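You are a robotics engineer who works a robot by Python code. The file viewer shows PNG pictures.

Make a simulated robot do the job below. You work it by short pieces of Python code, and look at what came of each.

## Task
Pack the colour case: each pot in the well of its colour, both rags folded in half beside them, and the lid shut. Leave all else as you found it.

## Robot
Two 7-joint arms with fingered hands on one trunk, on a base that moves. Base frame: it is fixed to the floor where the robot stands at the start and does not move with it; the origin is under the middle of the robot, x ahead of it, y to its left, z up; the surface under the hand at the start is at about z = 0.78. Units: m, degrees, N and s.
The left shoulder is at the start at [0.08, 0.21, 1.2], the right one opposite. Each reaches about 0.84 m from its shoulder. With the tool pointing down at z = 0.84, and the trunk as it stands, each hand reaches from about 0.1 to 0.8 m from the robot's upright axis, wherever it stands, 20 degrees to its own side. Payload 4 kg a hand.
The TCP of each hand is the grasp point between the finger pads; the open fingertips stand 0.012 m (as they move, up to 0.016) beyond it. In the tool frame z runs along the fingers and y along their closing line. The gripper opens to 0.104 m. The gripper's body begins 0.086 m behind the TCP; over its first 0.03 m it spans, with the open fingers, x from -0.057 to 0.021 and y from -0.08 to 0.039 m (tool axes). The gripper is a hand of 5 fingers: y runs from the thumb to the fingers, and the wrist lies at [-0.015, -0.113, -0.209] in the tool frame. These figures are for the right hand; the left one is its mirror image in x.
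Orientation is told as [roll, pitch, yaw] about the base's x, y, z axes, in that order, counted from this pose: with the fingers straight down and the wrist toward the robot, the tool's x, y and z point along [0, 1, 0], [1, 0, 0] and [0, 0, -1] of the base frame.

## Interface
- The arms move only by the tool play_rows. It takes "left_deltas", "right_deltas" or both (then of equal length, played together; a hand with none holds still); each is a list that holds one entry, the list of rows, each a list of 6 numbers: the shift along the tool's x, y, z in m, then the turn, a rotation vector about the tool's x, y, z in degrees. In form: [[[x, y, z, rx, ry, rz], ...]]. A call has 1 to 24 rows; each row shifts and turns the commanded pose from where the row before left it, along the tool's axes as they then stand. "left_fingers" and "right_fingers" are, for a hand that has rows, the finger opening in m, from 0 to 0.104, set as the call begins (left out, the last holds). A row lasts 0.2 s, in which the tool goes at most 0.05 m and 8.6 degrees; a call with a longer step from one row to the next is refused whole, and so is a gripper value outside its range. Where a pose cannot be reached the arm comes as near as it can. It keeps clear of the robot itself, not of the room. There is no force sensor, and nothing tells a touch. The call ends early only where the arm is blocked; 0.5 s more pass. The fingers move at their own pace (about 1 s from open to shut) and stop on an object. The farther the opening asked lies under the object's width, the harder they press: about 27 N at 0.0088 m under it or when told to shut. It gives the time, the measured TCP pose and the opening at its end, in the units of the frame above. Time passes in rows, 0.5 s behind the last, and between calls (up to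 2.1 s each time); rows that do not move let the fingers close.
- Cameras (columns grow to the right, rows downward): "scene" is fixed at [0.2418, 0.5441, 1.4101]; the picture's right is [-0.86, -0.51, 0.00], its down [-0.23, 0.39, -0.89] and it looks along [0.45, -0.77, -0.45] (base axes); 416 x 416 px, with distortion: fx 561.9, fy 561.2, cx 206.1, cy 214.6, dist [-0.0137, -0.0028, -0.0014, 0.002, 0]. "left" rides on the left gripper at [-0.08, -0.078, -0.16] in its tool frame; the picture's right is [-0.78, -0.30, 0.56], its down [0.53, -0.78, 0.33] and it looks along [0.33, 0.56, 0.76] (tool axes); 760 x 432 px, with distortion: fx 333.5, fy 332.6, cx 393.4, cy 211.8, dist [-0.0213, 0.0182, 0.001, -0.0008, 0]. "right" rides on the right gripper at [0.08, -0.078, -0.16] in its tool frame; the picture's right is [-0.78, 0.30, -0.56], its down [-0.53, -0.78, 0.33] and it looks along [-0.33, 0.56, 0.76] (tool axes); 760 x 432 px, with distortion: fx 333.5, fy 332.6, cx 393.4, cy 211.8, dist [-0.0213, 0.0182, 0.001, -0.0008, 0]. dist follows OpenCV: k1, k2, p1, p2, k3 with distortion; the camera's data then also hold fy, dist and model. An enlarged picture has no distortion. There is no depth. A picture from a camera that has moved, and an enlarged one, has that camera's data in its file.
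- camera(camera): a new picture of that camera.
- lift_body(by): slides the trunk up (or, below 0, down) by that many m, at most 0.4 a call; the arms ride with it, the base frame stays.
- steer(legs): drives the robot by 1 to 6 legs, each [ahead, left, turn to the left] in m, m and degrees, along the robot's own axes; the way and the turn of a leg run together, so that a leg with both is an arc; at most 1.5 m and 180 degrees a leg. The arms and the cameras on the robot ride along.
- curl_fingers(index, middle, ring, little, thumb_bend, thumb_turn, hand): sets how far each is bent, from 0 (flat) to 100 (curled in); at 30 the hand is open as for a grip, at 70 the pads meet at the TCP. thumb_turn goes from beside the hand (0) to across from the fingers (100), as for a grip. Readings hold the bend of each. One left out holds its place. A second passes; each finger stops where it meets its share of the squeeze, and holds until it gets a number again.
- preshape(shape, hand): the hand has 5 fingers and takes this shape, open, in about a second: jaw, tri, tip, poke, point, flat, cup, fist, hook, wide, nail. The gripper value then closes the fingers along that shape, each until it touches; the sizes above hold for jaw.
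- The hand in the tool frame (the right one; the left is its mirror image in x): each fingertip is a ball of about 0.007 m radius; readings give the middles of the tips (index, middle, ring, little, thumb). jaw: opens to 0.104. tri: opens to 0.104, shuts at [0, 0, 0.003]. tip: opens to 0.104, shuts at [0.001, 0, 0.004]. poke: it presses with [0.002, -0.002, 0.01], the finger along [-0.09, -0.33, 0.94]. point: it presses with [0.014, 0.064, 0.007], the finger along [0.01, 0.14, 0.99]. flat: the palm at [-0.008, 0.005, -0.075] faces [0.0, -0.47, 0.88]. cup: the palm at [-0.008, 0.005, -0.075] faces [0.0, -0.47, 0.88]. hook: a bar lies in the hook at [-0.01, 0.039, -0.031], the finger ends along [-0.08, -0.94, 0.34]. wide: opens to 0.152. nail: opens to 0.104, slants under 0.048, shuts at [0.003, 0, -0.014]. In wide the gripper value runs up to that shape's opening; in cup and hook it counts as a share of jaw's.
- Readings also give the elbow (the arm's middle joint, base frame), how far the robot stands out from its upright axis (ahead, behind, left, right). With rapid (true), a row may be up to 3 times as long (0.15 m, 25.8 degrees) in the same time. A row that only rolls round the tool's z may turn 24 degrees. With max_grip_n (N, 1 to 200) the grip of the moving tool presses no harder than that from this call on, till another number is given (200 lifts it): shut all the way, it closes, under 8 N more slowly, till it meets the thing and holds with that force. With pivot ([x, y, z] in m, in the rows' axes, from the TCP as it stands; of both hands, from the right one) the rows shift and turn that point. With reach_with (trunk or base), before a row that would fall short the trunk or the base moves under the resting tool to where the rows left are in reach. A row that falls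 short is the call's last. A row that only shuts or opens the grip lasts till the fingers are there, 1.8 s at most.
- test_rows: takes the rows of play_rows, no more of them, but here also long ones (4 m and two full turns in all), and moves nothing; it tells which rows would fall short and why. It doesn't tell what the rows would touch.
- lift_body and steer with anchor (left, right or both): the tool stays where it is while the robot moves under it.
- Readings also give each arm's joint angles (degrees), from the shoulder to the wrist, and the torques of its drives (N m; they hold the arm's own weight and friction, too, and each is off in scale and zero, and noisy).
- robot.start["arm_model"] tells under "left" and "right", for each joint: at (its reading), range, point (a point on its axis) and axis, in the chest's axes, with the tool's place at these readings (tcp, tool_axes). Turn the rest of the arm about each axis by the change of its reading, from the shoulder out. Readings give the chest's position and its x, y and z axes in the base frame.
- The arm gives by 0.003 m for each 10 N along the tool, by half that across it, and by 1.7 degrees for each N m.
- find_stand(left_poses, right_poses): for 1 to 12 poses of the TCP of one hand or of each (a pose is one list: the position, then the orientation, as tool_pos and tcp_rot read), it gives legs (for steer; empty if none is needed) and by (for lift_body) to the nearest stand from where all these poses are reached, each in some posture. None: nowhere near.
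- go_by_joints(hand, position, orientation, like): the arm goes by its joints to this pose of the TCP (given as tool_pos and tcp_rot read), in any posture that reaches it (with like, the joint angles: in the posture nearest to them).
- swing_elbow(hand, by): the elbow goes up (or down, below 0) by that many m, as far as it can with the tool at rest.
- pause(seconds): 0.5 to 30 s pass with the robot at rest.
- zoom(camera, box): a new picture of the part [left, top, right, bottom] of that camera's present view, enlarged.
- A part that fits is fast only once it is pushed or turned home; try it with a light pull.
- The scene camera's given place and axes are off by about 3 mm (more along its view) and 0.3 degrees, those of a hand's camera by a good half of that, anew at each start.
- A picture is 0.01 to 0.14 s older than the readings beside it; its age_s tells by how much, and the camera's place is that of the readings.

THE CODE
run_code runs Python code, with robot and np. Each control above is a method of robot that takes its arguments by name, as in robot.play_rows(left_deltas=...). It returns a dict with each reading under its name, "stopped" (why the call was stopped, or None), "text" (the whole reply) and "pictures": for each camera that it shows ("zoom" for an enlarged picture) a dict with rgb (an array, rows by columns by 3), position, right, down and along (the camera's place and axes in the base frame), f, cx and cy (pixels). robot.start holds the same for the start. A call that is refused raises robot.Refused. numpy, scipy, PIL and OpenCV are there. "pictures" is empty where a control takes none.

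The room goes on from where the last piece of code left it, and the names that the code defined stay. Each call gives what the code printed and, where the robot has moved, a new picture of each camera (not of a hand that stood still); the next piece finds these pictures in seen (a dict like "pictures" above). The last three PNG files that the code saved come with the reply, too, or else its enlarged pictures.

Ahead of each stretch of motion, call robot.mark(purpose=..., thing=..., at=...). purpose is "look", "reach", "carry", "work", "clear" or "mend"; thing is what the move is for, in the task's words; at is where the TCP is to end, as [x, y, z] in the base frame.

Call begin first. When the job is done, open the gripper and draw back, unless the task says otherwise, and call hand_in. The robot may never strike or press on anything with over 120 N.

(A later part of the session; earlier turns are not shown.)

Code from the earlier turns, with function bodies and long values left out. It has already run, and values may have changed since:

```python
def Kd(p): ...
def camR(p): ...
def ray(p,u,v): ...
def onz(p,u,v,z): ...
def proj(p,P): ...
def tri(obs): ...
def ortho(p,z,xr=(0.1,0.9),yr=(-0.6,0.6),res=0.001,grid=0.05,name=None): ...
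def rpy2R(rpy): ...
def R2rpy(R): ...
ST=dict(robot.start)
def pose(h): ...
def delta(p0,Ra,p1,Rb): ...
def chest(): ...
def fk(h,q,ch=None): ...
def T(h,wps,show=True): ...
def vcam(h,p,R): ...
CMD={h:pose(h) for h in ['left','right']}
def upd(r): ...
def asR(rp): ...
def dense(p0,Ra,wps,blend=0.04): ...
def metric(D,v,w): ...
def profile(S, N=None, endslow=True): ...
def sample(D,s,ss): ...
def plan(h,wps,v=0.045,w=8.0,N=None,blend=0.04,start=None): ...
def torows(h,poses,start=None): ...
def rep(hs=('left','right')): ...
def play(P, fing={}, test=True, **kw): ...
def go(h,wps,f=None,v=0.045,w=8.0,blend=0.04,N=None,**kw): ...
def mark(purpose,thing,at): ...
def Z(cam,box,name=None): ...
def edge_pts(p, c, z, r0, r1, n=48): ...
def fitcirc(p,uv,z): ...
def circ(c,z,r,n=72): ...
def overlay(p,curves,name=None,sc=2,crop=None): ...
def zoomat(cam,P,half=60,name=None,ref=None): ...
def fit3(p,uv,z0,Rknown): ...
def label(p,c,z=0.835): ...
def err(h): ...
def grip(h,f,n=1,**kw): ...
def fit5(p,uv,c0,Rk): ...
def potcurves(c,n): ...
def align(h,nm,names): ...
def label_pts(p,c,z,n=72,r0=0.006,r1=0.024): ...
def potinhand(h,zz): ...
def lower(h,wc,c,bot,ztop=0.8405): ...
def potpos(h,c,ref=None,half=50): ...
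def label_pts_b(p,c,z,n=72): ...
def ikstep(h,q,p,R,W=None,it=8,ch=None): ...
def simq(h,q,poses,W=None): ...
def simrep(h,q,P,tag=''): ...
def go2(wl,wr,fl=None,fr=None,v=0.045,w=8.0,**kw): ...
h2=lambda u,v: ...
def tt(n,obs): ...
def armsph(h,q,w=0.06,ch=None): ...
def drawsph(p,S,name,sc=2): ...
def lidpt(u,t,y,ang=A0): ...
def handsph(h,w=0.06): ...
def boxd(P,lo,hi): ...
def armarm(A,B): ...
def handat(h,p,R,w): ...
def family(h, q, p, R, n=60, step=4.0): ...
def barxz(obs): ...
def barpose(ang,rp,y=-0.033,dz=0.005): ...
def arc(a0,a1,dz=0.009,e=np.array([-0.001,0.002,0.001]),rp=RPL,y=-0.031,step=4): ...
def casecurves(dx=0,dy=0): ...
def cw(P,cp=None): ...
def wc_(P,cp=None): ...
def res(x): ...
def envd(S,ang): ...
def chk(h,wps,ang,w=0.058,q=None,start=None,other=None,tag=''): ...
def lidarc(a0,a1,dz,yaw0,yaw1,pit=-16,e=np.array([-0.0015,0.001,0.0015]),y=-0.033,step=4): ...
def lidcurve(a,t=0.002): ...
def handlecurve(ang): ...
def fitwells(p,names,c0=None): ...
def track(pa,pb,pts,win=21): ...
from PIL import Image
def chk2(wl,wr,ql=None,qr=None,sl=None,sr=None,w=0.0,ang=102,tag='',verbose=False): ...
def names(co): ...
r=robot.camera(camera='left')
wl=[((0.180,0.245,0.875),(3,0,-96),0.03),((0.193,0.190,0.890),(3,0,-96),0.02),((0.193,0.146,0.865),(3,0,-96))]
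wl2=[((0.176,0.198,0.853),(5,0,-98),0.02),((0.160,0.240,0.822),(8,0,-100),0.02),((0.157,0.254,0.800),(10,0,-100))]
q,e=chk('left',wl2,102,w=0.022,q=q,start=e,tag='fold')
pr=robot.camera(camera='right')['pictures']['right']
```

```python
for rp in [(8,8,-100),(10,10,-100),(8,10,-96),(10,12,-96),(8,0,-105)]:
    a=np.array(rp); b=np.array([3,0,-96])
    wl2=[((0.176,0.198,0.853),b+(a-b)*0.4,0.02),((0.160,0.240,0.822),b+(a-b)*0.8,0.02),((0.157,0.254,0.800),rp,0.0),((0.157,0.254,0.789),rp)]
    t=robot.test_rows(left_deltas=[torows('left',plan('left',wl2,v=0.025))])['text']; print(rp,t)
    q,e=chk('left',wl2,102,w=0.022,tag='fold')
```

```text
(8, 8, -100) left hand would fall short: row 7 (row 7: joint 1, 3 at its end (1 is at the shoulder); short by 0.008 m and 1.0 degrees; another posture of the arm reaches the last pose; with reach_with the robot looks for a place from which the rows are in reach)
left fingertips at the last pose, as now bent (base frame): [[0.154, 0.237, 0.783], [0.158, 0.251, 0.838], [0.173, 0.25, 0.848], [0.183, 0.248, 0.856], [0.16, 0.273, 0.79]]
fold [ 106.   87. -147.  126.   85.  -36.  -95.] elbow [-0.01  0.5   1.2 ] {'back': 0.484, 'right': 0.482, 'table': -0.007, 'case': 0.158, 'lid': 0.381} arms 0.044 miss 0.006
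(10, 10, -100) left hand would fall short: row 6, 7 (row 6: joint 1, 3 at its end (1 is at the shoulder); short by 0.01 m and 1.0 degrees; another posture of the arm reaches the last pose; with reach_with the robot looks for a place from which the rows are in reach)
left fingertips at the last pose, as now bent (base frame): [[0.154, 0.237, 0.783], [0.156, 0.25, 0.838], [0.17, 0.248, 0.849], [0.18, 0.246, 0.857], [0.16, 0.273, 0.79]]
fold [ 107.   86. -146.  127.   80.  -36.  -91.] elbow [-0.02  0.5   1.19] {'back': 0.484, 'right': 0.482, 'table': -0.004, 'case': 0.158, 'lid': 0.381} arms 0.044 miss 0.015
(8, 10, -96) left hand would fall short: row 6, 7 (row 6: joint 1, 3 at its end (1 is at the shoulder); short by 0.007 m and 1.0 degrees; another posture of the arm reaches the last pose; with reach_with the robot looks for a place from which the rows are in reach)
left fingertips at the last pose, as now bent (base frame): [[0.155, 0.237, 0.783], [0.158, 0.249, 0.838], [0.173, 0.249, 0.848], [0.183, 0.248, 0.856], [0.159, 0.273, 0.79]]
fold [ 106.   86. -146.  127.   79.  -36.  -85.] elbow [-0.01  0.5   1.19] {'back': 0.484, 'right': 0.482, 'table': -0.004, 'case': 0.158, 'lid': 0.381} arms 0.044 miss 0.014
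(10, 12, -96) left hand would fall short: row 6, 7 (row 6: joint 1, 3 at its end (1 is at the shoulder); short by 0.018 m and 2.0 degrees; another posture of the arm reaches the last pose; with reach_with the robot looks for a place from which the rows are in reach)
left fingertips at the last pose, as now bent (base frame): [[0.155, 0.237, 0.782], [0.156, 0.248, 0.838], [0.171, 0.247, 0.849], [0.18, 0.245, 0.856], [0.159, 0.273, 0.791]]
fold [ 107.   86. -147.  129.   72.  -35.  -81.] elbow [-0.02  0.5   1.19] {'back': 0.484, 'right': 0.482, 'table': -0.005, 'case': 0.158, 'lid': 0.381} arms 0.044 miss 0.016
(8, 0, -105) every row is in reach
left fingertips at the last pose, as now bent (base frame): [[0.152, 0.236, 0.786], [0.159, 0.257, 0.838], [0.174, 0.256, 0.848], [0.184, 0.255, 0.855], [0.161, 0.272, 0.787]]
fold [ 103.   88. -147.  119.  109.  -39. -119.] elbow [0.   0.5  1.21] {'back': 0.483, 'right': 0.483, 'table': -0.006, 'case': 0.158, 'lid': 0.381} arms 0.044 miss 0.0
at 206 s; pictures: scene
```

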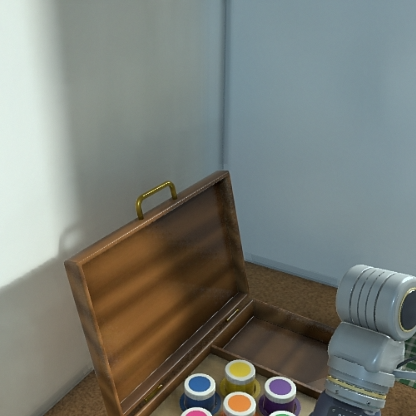

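```python
for rp in [(-8,8,-100),(-12,8,-100),(0,8,-110),(-8,8,-108),(0,6,-105),(-5,7,-104)]:
    a=np.array(rp); b=np.array([3,0,-96])
    wl2=[((0.176,0.198,0.853),b+(a-b)*0.4,0.02),((0.160,0.240,0.822),b+(a-b)*0.8,0.02),((0.158,0.254,0.800),rp,0.0),((0.158,0.254,0.789),rp)]
    t=robot.test_rows(left_deltas=[torows('left',plan('left',wl2,v=0.025))])['text']; print(rp,t)
    q,e=chk('left',wl2,102,w=0.022,tag='fold')
```

```text
(-8, 8, -100) every row is in reach
left fingertips at the last pose, as now bent (base frame): [[0.154, 0.237, 0.783], [0.172, 0.249, 0.835], [0.189, 0.248, 0.841], [0.201, 0.246, 0.846], [0.16, 0.273, 0.789]]
fold [  84.   90. -147.  121.   98.  -37.  -79.] elbow [0.1  0.51 1.22] {'back': 0.479, 'right': 0.482, 'table': -0.009, 'case': 0.157, 'lid': 0.38} arms 0.042 miss 0.0
(-12, 8, -100) every row is in reach
left fingertips at the last pose, as now bent (base frame): [[0.154, 0.237, 0.783], [0.175, 0.248, 0.834], [0.193, 0.248, 0.839], [0.204, 0.246, 0.843], [0.16, 0.273, 0.79]]
fold [  79.   91. -147.  119.  104.  -37.  -78.] elbow [0.13 0.51 1.22] {'back': 0.466, 'right': 0.482, 'table': -0.009, 'case': 0.157, 'lid': 0.38} arms 0.042 miss 0.0
(0, 8, -110) every row is in reach
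left fingertips at the last pose, as now bent (base frame): [[0.151, 0.237, 0.783], [0.165, 0.248, 0.837], [0.18, 0.245, 0.845], [0.191, 0.241, 0.851], [0.164, 0.272, 0.789]]
fold [  89.   90. -147.  123.   92.  -37.  -91.] elbow [0.07 0.51 1.21] {'back': 0.481, 'right': 0.482, 'table': -0.007, 'case': 0.158, 'lid': 0.381} arms 0.043 miss 0.0
(-8, 8, -108) every row is in reach
left fingertips at the last pose, as now bent (base frame): [[0.151, 0.237, 0.783], [0.171, 0.247, 0.835], [0.188, 0.244, 0.841], [0.199, 0.241, 0.846], [0.163, 0.272, 0.789]]
fold [  79.   91. -147.  120.   99.  -38.  -83.] elbow [0.13 0.51 1.22] {'back': 0.469, 'right': 0.482, 'table': -0.009, 'case': 0.157, 'lid': 0.381} arms 0.042 miss 0.0
(0, 6, -105) every row is in reach
left fingertips at the last pose, as now bent (base frame): [[0.153, 0.237, 0.784], [0.166, 0.251, 0.837], [0.182, 0.249, 0.845], [0.192, 0.246, 0.851], [0.162, 0.272, 0.789]]
fold [  92.   90. -147.  122.   97.  -36.  -94.] elbow [0.06 0.51 1.21] {'back': 0.482, 'right': 0.482, 'table': -0.007, 'case': 0.158, 'lid': 0.381} arms 0.043 miss 0.0
(-5, 7, -104) every row is in reach
left fingertips at the last pose, as now bent (base frame): [[0.153, 0.237, 0.784], [0.169, 0.249, 0.836], [0.186, 0.247, 0.843], [0.197, 0.245, 0.848], [0.161, 0.272, 0.789]]
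fold [  86.   90. -147.  121.   98.  -37.  -86.] elbow [0.09 0.51 1.22] {'back': 0.481, 'right': 0.482, 'table': -0.008, 'case': 0.157, 'lid': 0.381} arms 0.043 miss 0.0
at 206 s; pictures: scene
```

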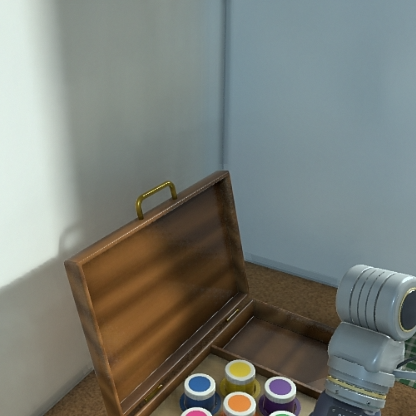

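```python
rp=(-8,8,-98); a=np.array(rp); b=np.array([3,0,-96])
wl2=[((0.176,0.198,0.853),b+(a-b)*0.4,0.02),((0.158,0.240,0.822),b+(a-b)*0.8,0.02),((0.157,0.254,0.800),rp)]
mark('work','red rag',wl2[-1][0])
go('left',wl2,v=0.022)
Z('left',[320,190,520,340],'/tmp/z1.png')
pr=robot.camera(camera='right')['pictures']['right']
ortho(pr,0.788,xr=(0.11,0.36),yr=(0.12,0.34),res=0.0004,grid=0.02,name='/tmp/o1.png')
zoomat('right',np.array([0.23,0.24,0.79]),90,'/tmp/z2.png')
```

```text
left pos [0.157  0.2539 0.8025] rpy [-8.1, 7.9, -97.9] w 0.022 err [ 0.     -0.0001  0.0025] elbow [0.083, 0.5064, 1.2268] q [87.2, 92.0, -145.9, 122.8, 98.4, -37.7, -79.3]
at 208 s; pictures: scene, left, z1.png, o1.png, z2.png
```

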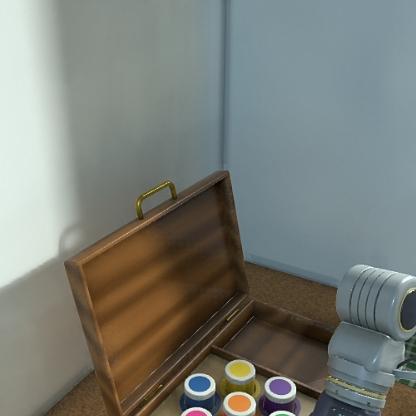

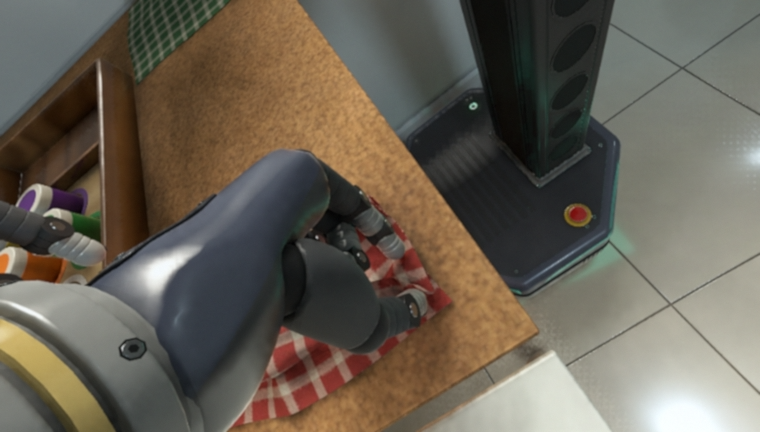

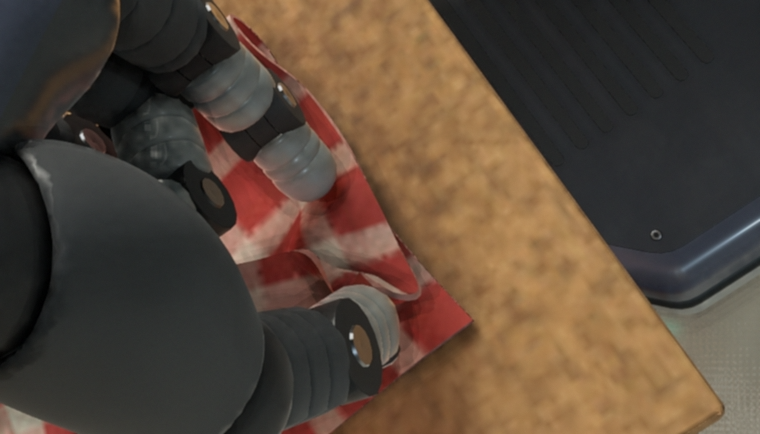

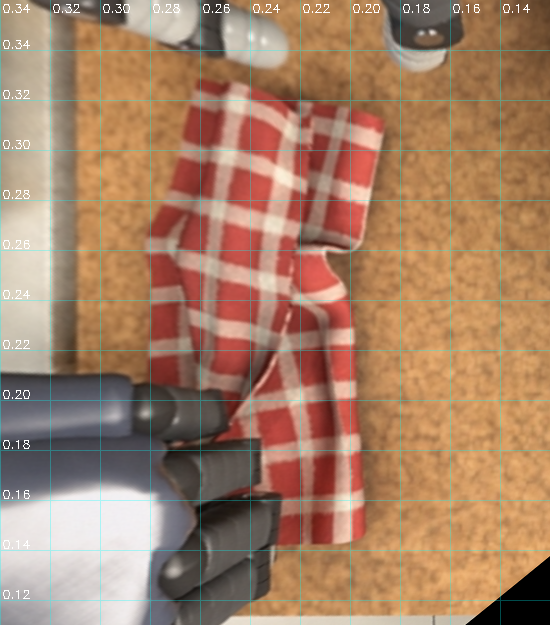

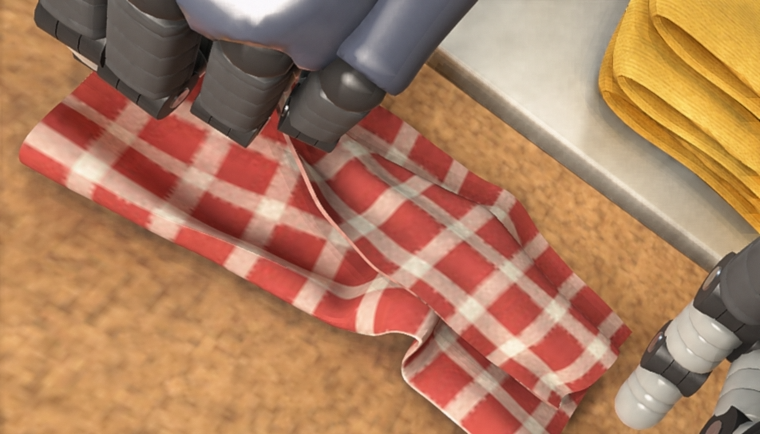

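```python
mark('mend','red rag',(0.157,0.254,0.790))
pA,RA=CMD['left']
P=[(np.array([0.157,0.254,z]),RA) for z in (0.796,0.793,0.7905,0.789)]
play({'left':P},max_grip_n=40); rep(['left']); print(ST['left_fingertips'],ST['left_bend'],ST['left_joint torques'])
Z('left',[340,210,500,330],'/tmp/z1.png')
upd(robot.curl_fingers(thumb_bend=45,hand='left')); rep(['left']); print(ST['left_fingertips'],ST['left_bend'],ST['left_joint torques'])
Z('left',[340,210,520,360],'/tmp/z2.png')
zoomat('right',np.array([0.23,0.24,0.79]),90,'/tmp/z3.png')
```

```text
left pos [0.1559 0.251  0.7943] rpy [-8.1, 7.4, -97.9] w 0.0221 err [-0.0011 -0.003   0.0053] elbow [0.0728, 0.5094, 1.2099] q [89.2, 89.3, -144.9, 122.1, 96.4, -40.0, -78.9]
[[-0.001, 0.0155, 0.0029], [0.0089, -0.0039, -0.0469], [0.0254, -0.0068, -0.0544], [0.0357, -0.0076, -0.0607], [0.0003, -0.0197, 0.0033]] [64.0, 93.0, 95.0, 96.0, 62.0, 100.0] [0.67, 11.42, 1.22, 0.81, -0.59, -0.25, -0.17]
left pos [0.1559 0.251  0.7947] rpy [-8.1, 7.2, -97.9] w 0.0375 err [-0.0011 -0.003   0.0057] elbow [0.0722, 0.5122, 1.2086] q [89.2, 89.4, -144.9, 122.1, 96.6, -40.1, -79.1]
[[-0.001, 0.0155, 0.0029], [0.0089, -0.0039, -0.0469], [0.0254, -0.0068, -0.0544], [0.0357, -0.0076, -0.0607], [0.0031, -0.0386, 0.0027]] [64.0, 93.0, 95.0, 96.0, 48.0, 100.0] [0.22, 11.14, 1.04, 0.72, -0.73, -0.19, -0.13]
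at 210 s; pictures: scene, left, z1.png, z2.png, z3.png
```

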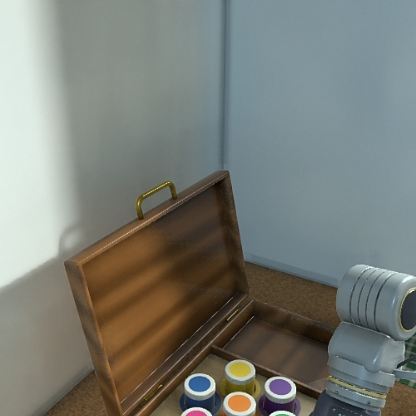

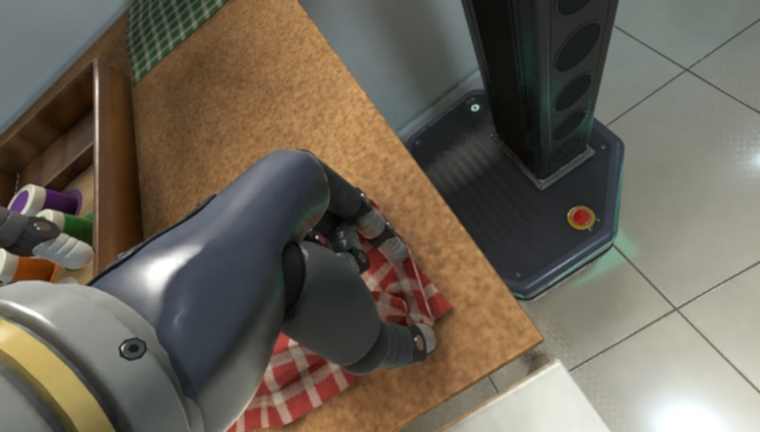

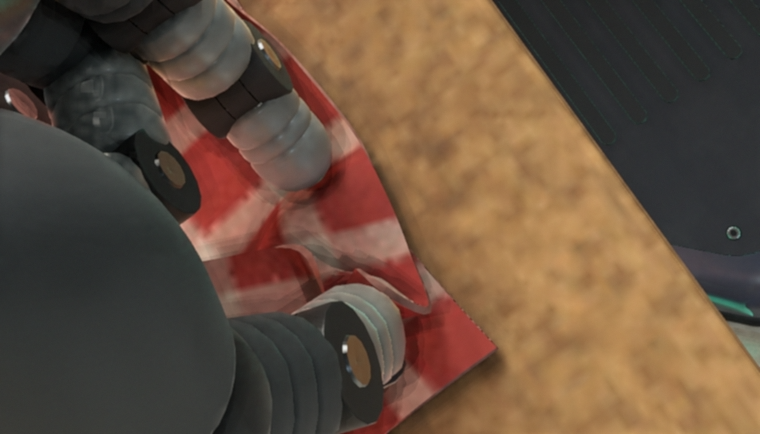

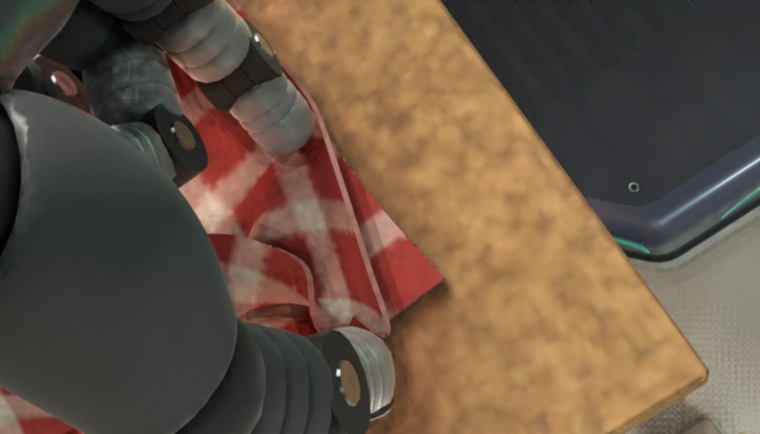

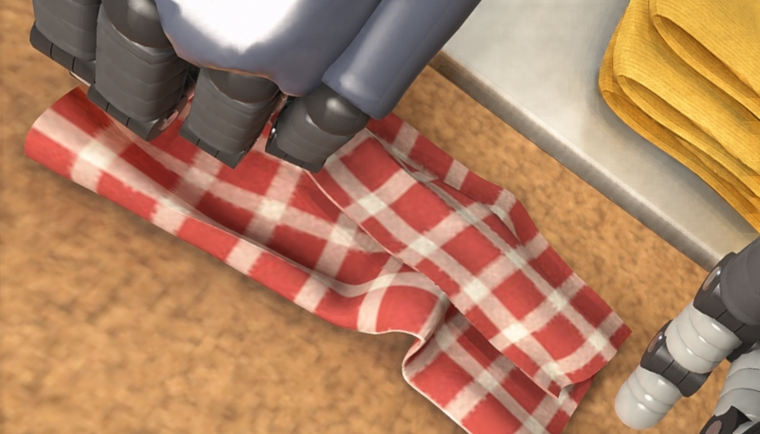

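```python
upd(robot.curl_fingers(thumb_bend=30,hand='left')); rep(['left']); print(ST['left_fingertips'],ST['left_bend'],ST['left_joint torques'])
Z('left',[340,210,540,385],'/tmp/z2.png')
zoomat('right',np.array([0.23,0.24,0.79]),90,'/tmp/z3.png')
```

```text
left pos [0.1559 0.2512 0.7947] rpy [-8.1, 7.2, -97.9] w 0.0586 err [-0.0011 -0.0028  0.0057] elbow [0.0722, 0.5122, 1.2086] q [89.2, 89.4, -144.8, 122.1, 96.6, -40.1, -79.1]
[[-0.001, 0.0155, 0.0029], [0.0089, -0.0039, -0.0469], [0.0254, -0.0068, -0.0544], [0.0357, -0.0076, -0.0607], [0.0061, -0.0575, 0.0007]] [64.0, 93.0, 95.0, 96.0, 33.0, 100.0] [0.29, 10.92, 1.0, 0.99, -0.65, -0.18, -0.11]
at 211 s; pictures: scene, left, z2.png, z3.png
```

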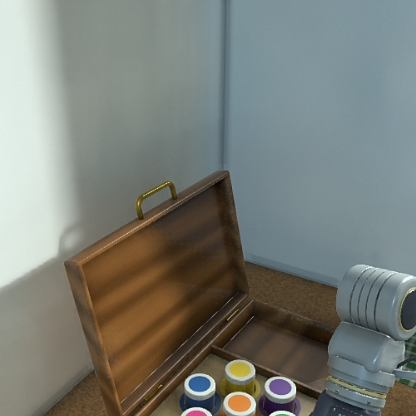

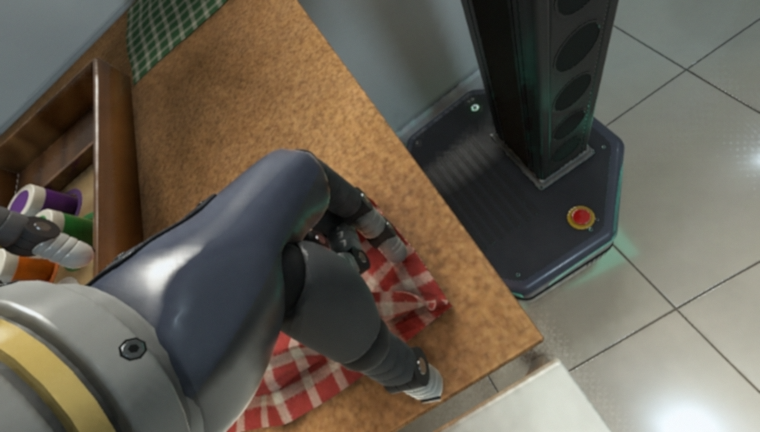

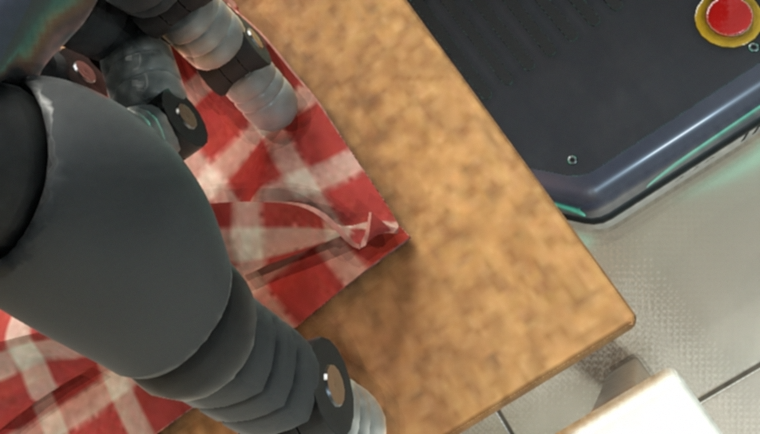

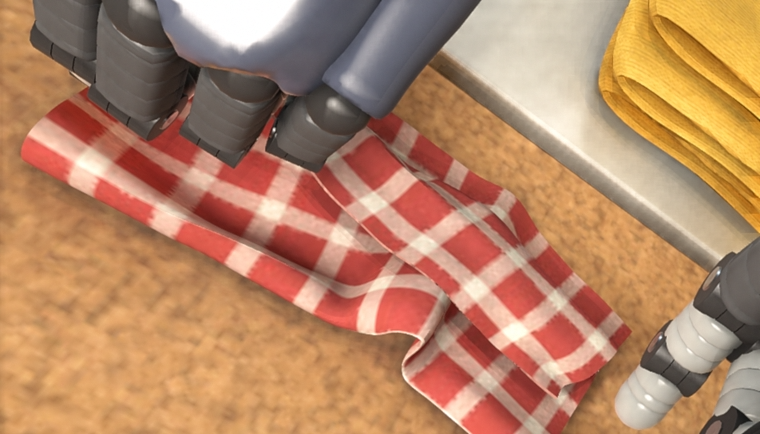

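```python
mark('reach','red rag',(0.165,0.20,0.835))
go('left',[((0.157,0.254,0.822),(-8,8,-98))],v=0.018)
Z('left',[340,210,540,385],'/tmp/z1.png')
zoomat('right',np.array([0.23,0.24,0.79]),90,'/tmp/z3.png')
```

```text
left pos [0.1559 0.2531 0.8223] rpy [-8.1, 7.8, -98.0] w 0.065 err [-0.0011 -0.0009  0.0003] elbow [0.0625, 0.5076, 1.2315] q [91.0, 94.3, -141.0, 126.5, 99.4, -42.4, -78.7]
at 212 s; pictures: scene, left, z1.png, z3.png
```

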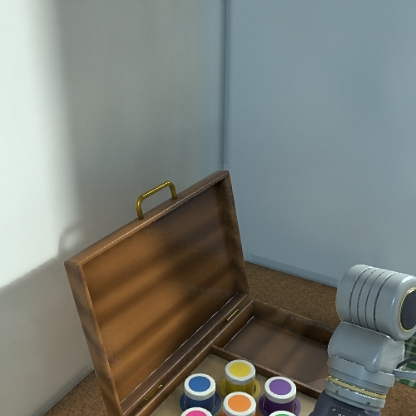

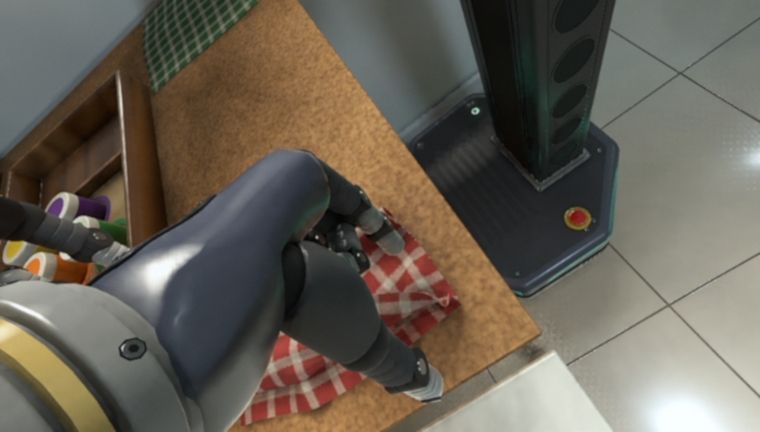

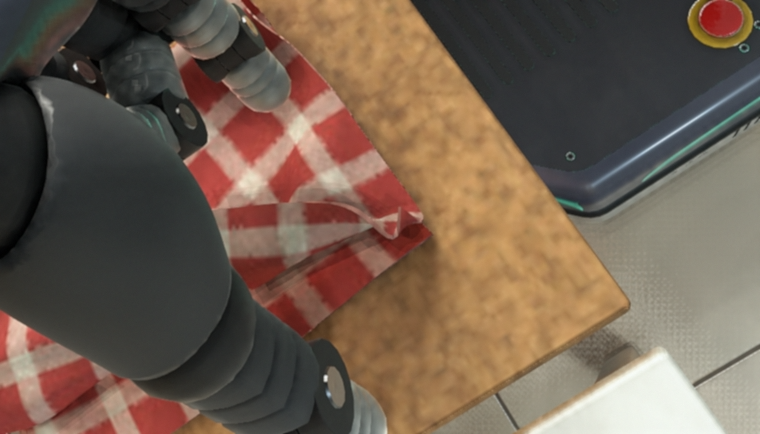

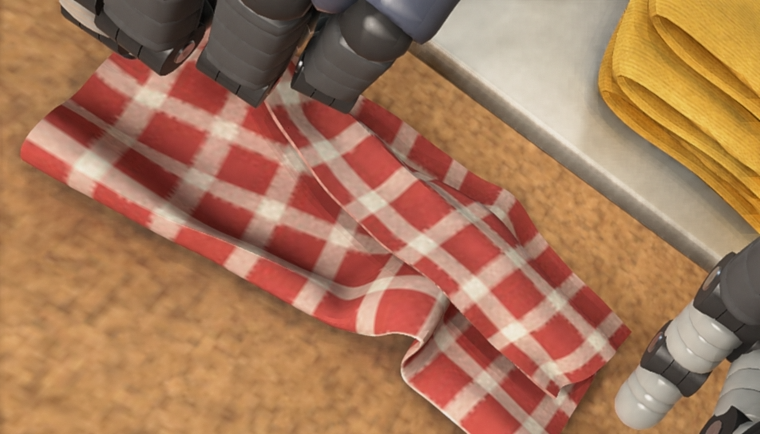

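```python
wl=[((0.160,0.203,0.826),(0,0,-90))]; wr=[((0.302,0.194,0.826),(0,0,90))]
chk2(wl,wr,w=0.03)
mark('reach','red rag',wl[-1][0])
go2(wl,wr,fl=0.028,fr=0.028,v=0.025,max_grip_n=6)
print(ST['left_fingertips'],ST['left_shape'])
pr=robot.camera(camera='right')['pictures']['right']; pl=robot.camera(camera='left')['pictures']['left']
a=ortho(pr,0.786,xr=(0.12,0.35),yr=(0.15,0.31),res=0.0004,grid=0.02); b=ortho(pl,0.786,xr=(0.12,0.35),yr=(0.15,0.31),res=0.0004,grid=0.02)
Image.fromarray(np.hstack([b,a])).save('/tmp/o1.png')
zl=Z('left',[340,210,520,340],'/tmp/z1.png')
zr=Z('right',[250,190,430,330],'/tmp/z2.png')
```

```text
qL [  99.   89. -145.  130.   96.  -33.  -80.] qR [-16.  31. -48.  87.  37. -72. -23.] elb [0.02 0.51 1.21] [ 0.22 -0.18  0.93] 
    {'L': {'back': 0.487, 'right': 0.531, 'table': 0.025, 'case': 0.17, 'lid': 0.403}, 'R': {'back': 0.361, 'right': 0.124, 'table': 0.032, 'case': 0.063, 'lid': 0.265}} arms 0.061 miss [np.float64(0.0), np.float64(0.0)]
left pos [0.1609 0.2031 0.8277] rpy [0.1, 0.0, -89.8] w 0.0285 err [0.0009 0.0001 0.0017] elbow [0.0162, 0.5039, 1.2143] q [99.7, 89.2, -146.0, 130.6, 94.5, -32.2, -80.4]
right pos [0.3018 0.1938 0.826 ] rpy [0.2, -0.2, 90.1] w 0.0278 err [-0.0002 -0.0002  0.    ] elbow [0.2149, -0.1872, 0.9326] q [-16.2, 29.6, -48.6, 87.1, 36.8, -71.8, -22.7]
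[[0.0, 0.0193, 0.0039], [0.0091, -0.0022, -0.0473], [0.0254, -0.0068, -0.0544], [0.036, -0.0076, -0.062], [-0.0003, -0.0247, 0.0022]] tip
at 214 s; pictures: scene, right, left, o1.png, z1.png, z2.png
```

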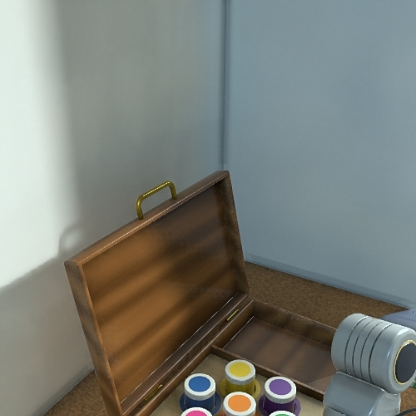

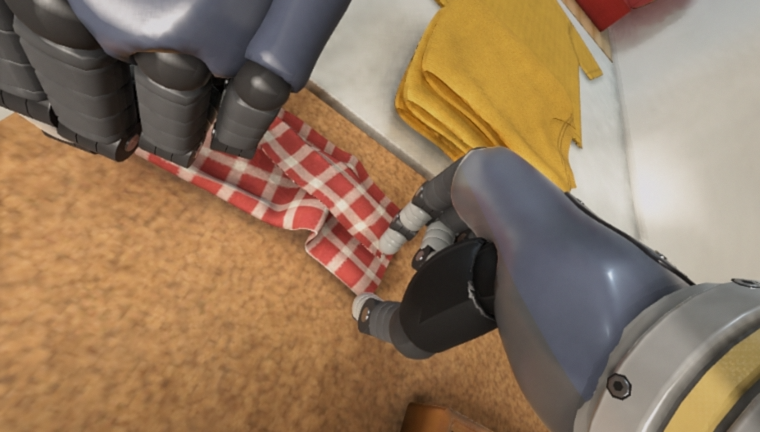

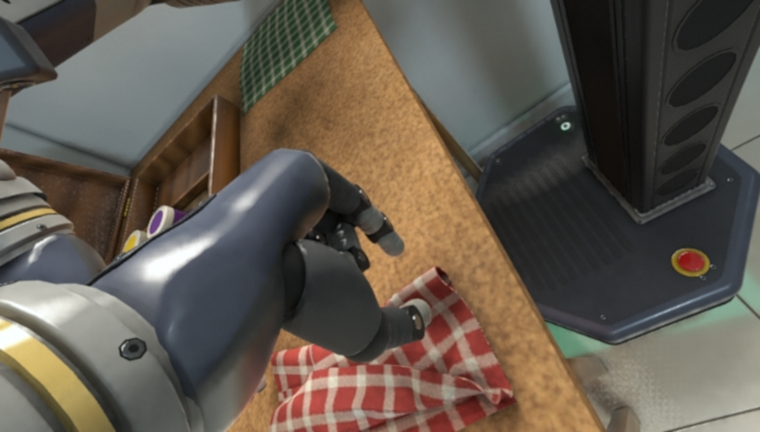

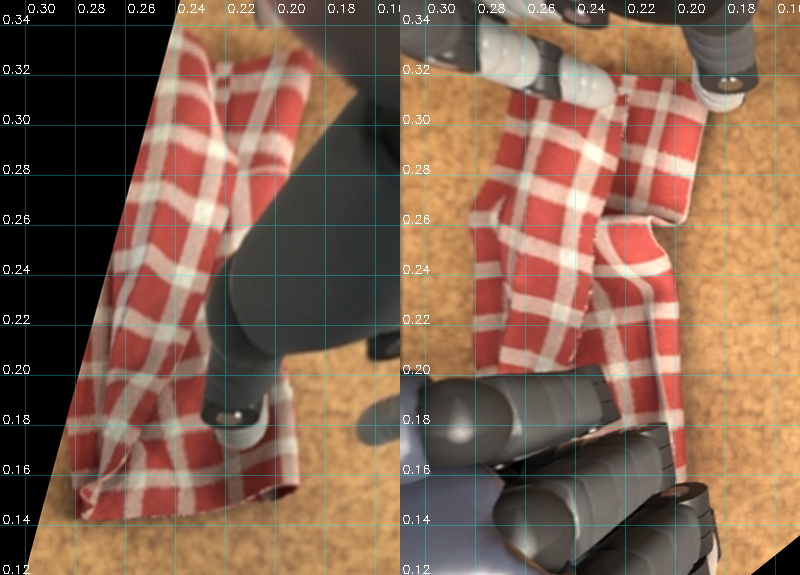

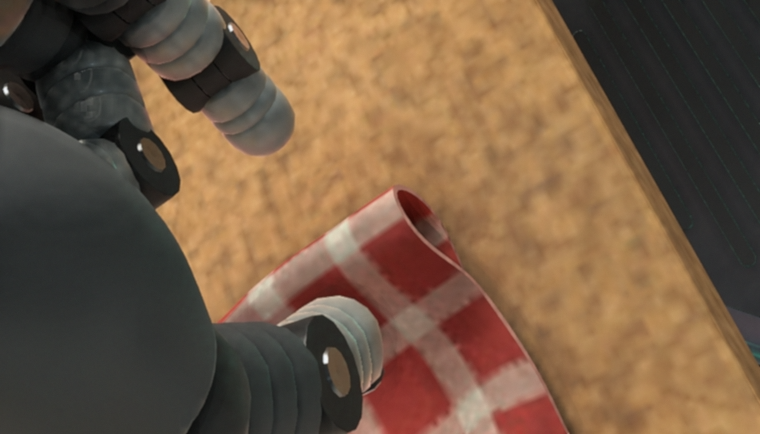

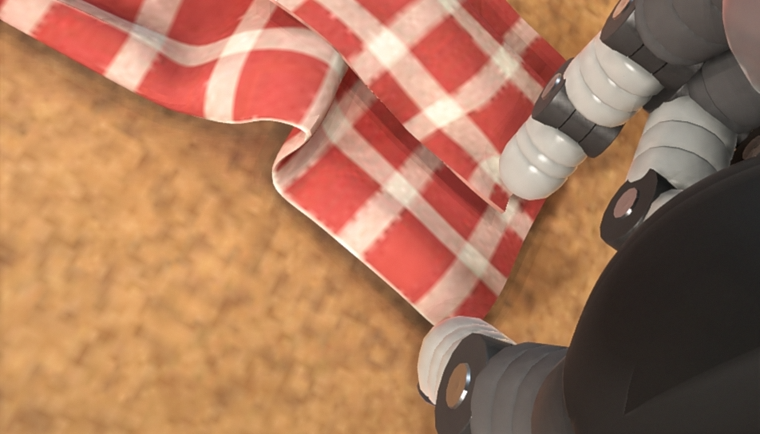

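```python
RLp=rpy2R([0,0,-90]); RRp=rpy2R([0,0,90])
mark('reach','red rag',(0.166,0.200,0.7915))
Lp=[(0.163,0.201,0.818),(0.166,0.200,0.809),(0.166,0.200,0.803),(0.166,0.200,0.799),(0.166,0.200,0.796),(0.166,0.200,0.7935),(0.166,0.200,0.792),(0.166,0.200,0.7915)]
Rp=[(0.299,0.190,0.818),(0.298,0.188,0.808),(0.298,0.188,0.800),(0.298,0.190,0.7965),(0.298,0.195,0.7955),(0.298,0.200,0.795),(0.298,0.200,0.793),(0.298,0.200,0.792)]
play({'left':[(np.array(p),RLp) for p in Lp],'right':[(np.array(p),RRp) for p in Rp]}); rep()
print(ST['left_fingertips'],ST['right_fingertips'])
zl=Z('left',[340,210,500,330],'/tmp/z1.png')
zr=Z('right',[290,205,450,335],'/tmp/z2.png')
```

```text
left pos [0.166  0.1988 0.793 ] rpy [0.1, 0.0, -89.9] w 0.0291 err [ 0.     -0.0012  0.0015] elbow [0.0036, 0.4972, 1.1623] q [102.5, 79.4, -146.6, 124.7, 87.1, -36.7, -79.1]
right pos [0.2982 0.199  0.7925] rpy [0.2, -0.2, 90.1] w 0.0273 err [ 0.0002 -0.001   0.0005] elbow [0.2085, -0.1865, 0.9289] q [-16.5, 28.0, -50.7, 82.7, 36.2, -66.2, -24.0]
[[0.0, 0.0214, 0.004], [0.0091, -0.0022, -0.0473], [0.0251, -0.0069, -0.0561], [0.036, -0.0076, -0.062], [0.0001, -0.0219, 0.0036]] [[-0.0002, 0.0202, 0.004], [-0.0092, -0.004, -0.0467], [-0.0248, -0.0064, -0.0552], [-0.036, -0.0081, -0.0616], [0.0, -0.0208, 0.0028]]
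at 216 s; pictures: scene, right, left, z1.png, z2.png
```

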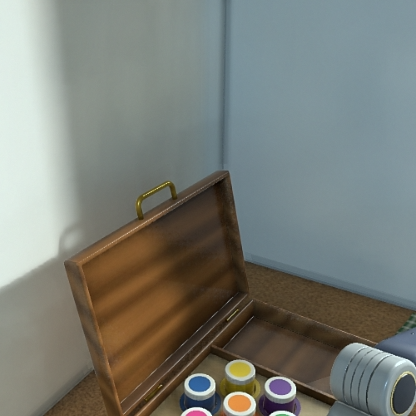

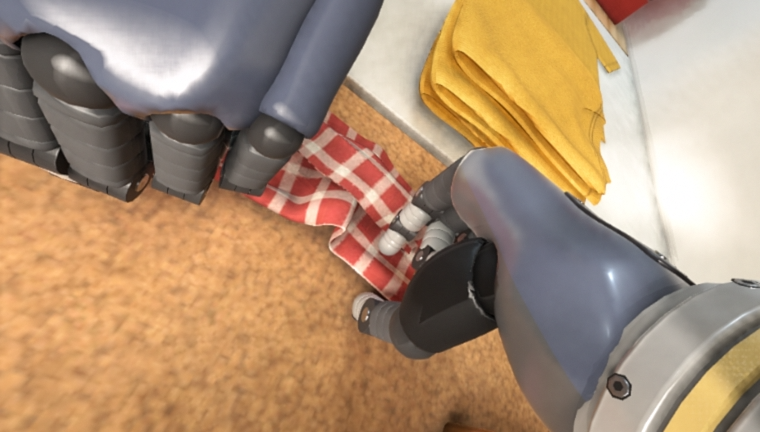

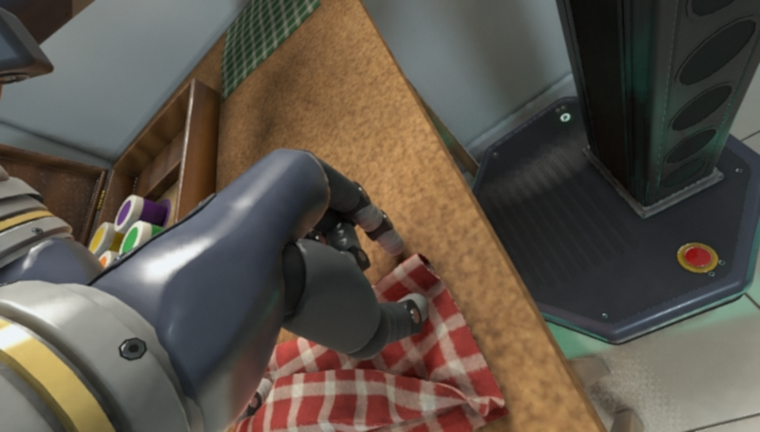

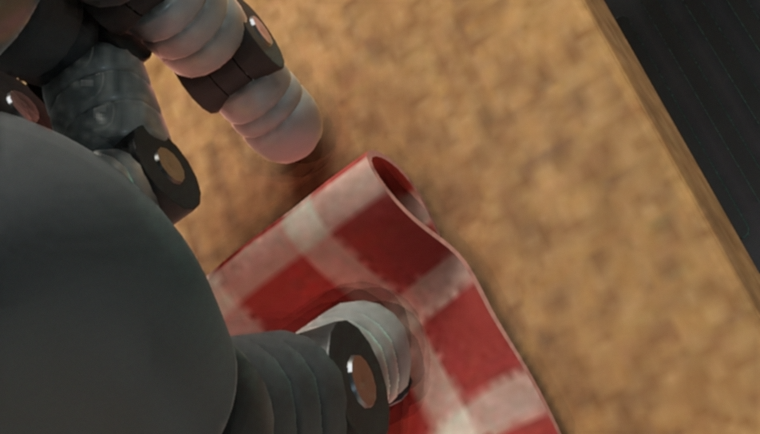

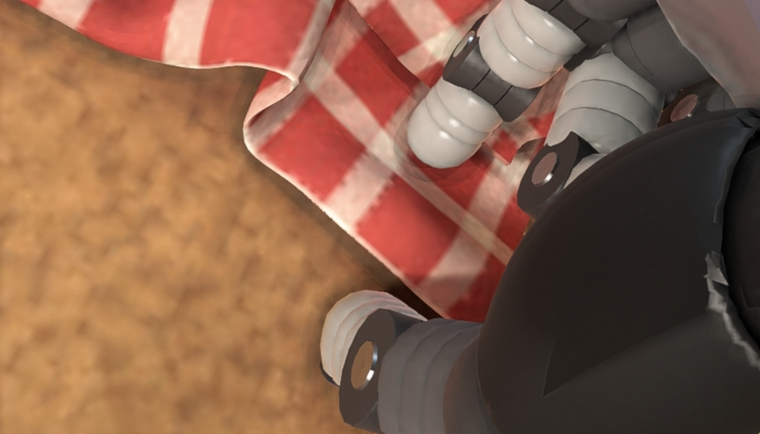

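```python
mark('reach','red rag',(0.166,0.200,0.792))
Lp=[(0.166,0.201,0.7915)]*8
Rp=[(0.298,0.201,0.791)]*8
play({'left':[(np.array(p),RLp) for p in Lp],'right':[(np.array(p),RRp) for p in Rp]},{'left':0.0,'right':0.0},max_grip_n=6); rep()
print(ST['left_fingertips'],ST['right_fingertips'],ST['left_bend'],ST['right_bend'])
zl=Z('left',[340,210,500,330],'/tmp/z1.png')
zr=Z('right',[290,205,450,335],'/tmp/z2.png')
```

```text
left pos [0.1649 0.1998 0.7937] rpy [0.1, 0.0, -89.9] w 0.0 err [-0.0011 -0.0012  0.0022] elbow [0.0048, 0.5003, 1.1654] q [102.6, 79.7, -146.4, 124.8, 87.5, -36.9, -79.4]
right pos [0.298  0.202  0.7933] rpy [0.1, -0.3, 90.1] w 0.0007 err [0.     0.001  0.0023] elbow [0.2117, -0.1883, 0.9298] q [-16.7, 28.2, -50.7, 82.5, 36.4, -65.8, -24.0]
[[-0.0019, 0.0062, 0.0047], [0.0093, -0.003, -0.0487], [0.0243, -0.0075, -0.0578], [0.0366, -0.0082, -0.0632], [-0.0002, -0.008, 0.0042]] [[0.0005, 0.0113, 0.0037], [-0.009, -0.0042, -0.0482], [-0.0244, -0.007, -0.0575], [-0.0363, -0.0079, -0.0625], [-0.0004, -0.0031, 0.0025]] [67.0, 94.0, 97.0, 98.0, 70.0, 100.0] [65.0, 94.0, 96.0, 97.0, 70.0, 100.0]
at 218 s; pictures: scene, right, left, z1.png, z2.png
```

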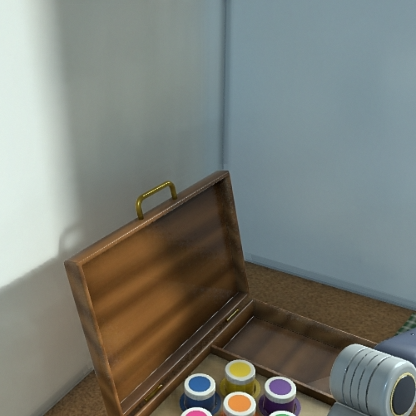

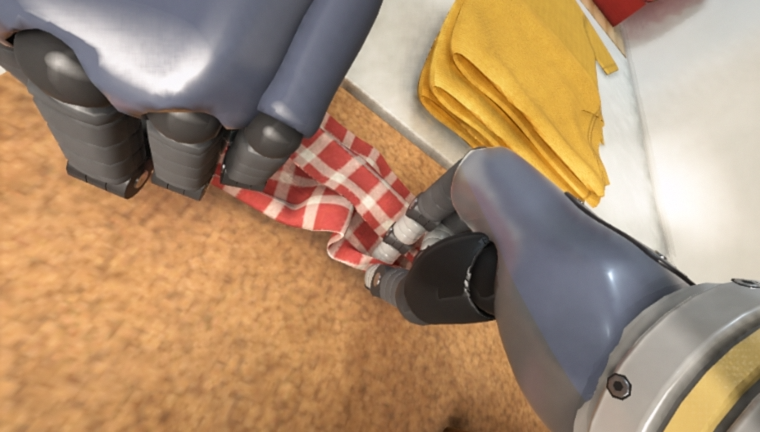

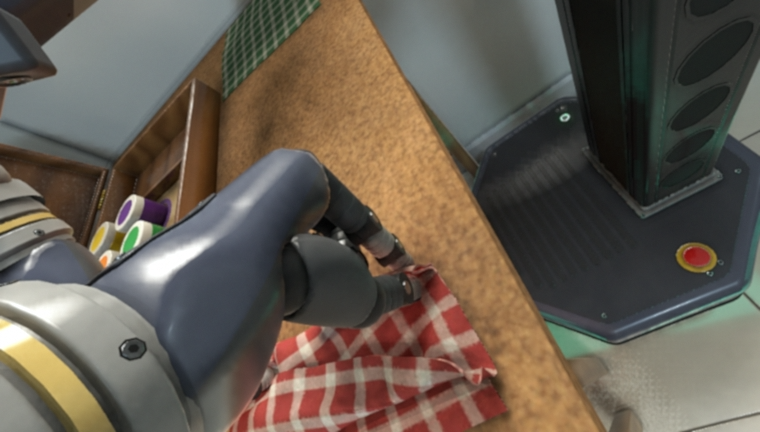

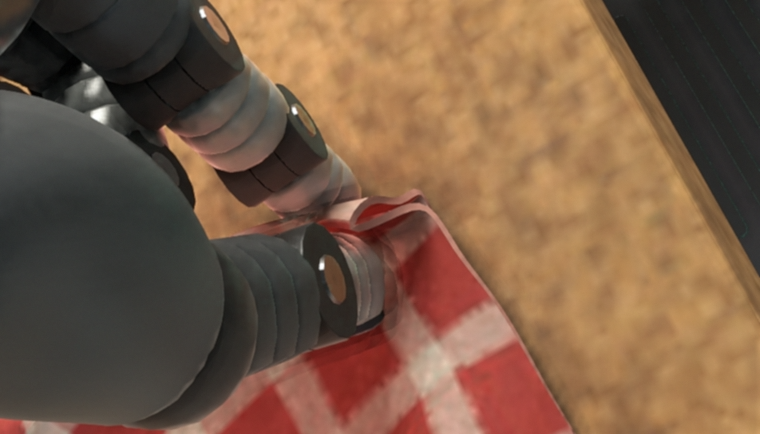

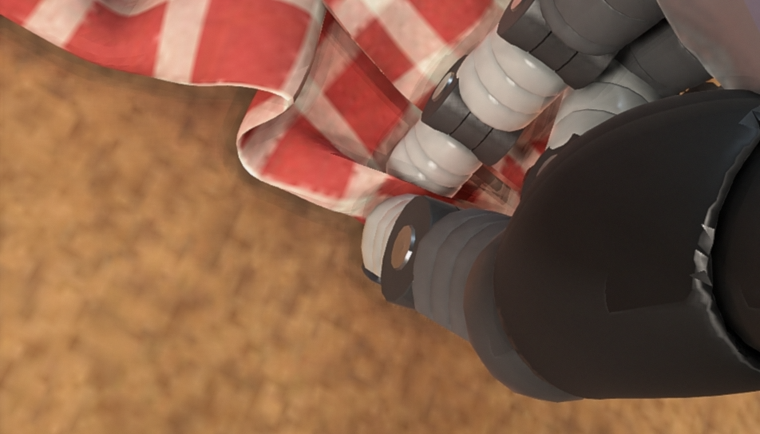

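```python
mark('carry','red rag',(0.162,0.205,0.835))
go2([((0.162,0.206,0.835),(0,0,-90))],[((0.312,0.203,0.835),(0,0,90))],v=0.018)
print(ST['left_fingertips'],ST['right_fingertips'])
zl=Z('left',[280,220,560,420],'/tmp/z1.png')
zr=Z('right',[200,150,450,335],'/tmp/z2.png')
```

```text
left pos [0.1605 0.2056 0.8349] rpy [0.1, -0.1, -89.9] w 0.0 err [-0.0015 -0.0004 -0.0001] elbow [0.014, 0.5044, 1.2243] q [100.3, 91.3, -144.2, 131.6, 97.9, -33.3, -82.3]
right pos [0.3112 0.203  0.8346] rpy [0.2, 0.1, 90.1] w 0.0002 err [-0.0008  0.     -0.0004] elbow [0.2294, -0.1774, 0.9373] q [-17.9, 33.1, -48.0, 84.8, 38.6, -72.2, -21.7]
[[-0.003, 0.0048, 0.0045], [0.007, -0.002, -0.0592], [0.025, -0.0038, -0.065], [0.0368, -0.005, -0.0697], [-0.0002, -0.008, 0.0042]] [[0.0005, 0.0113, 0.0037], [-0.0073, -0.0021, -0.0588], [-0.0243, -0.0041, -0.0659], [-0.0373, -0.0048, -0.0717], [-0.0004, -0.0031, 0.0025]]
at 220 s; pictures: scene, right, left, z1.png, z2.png
```

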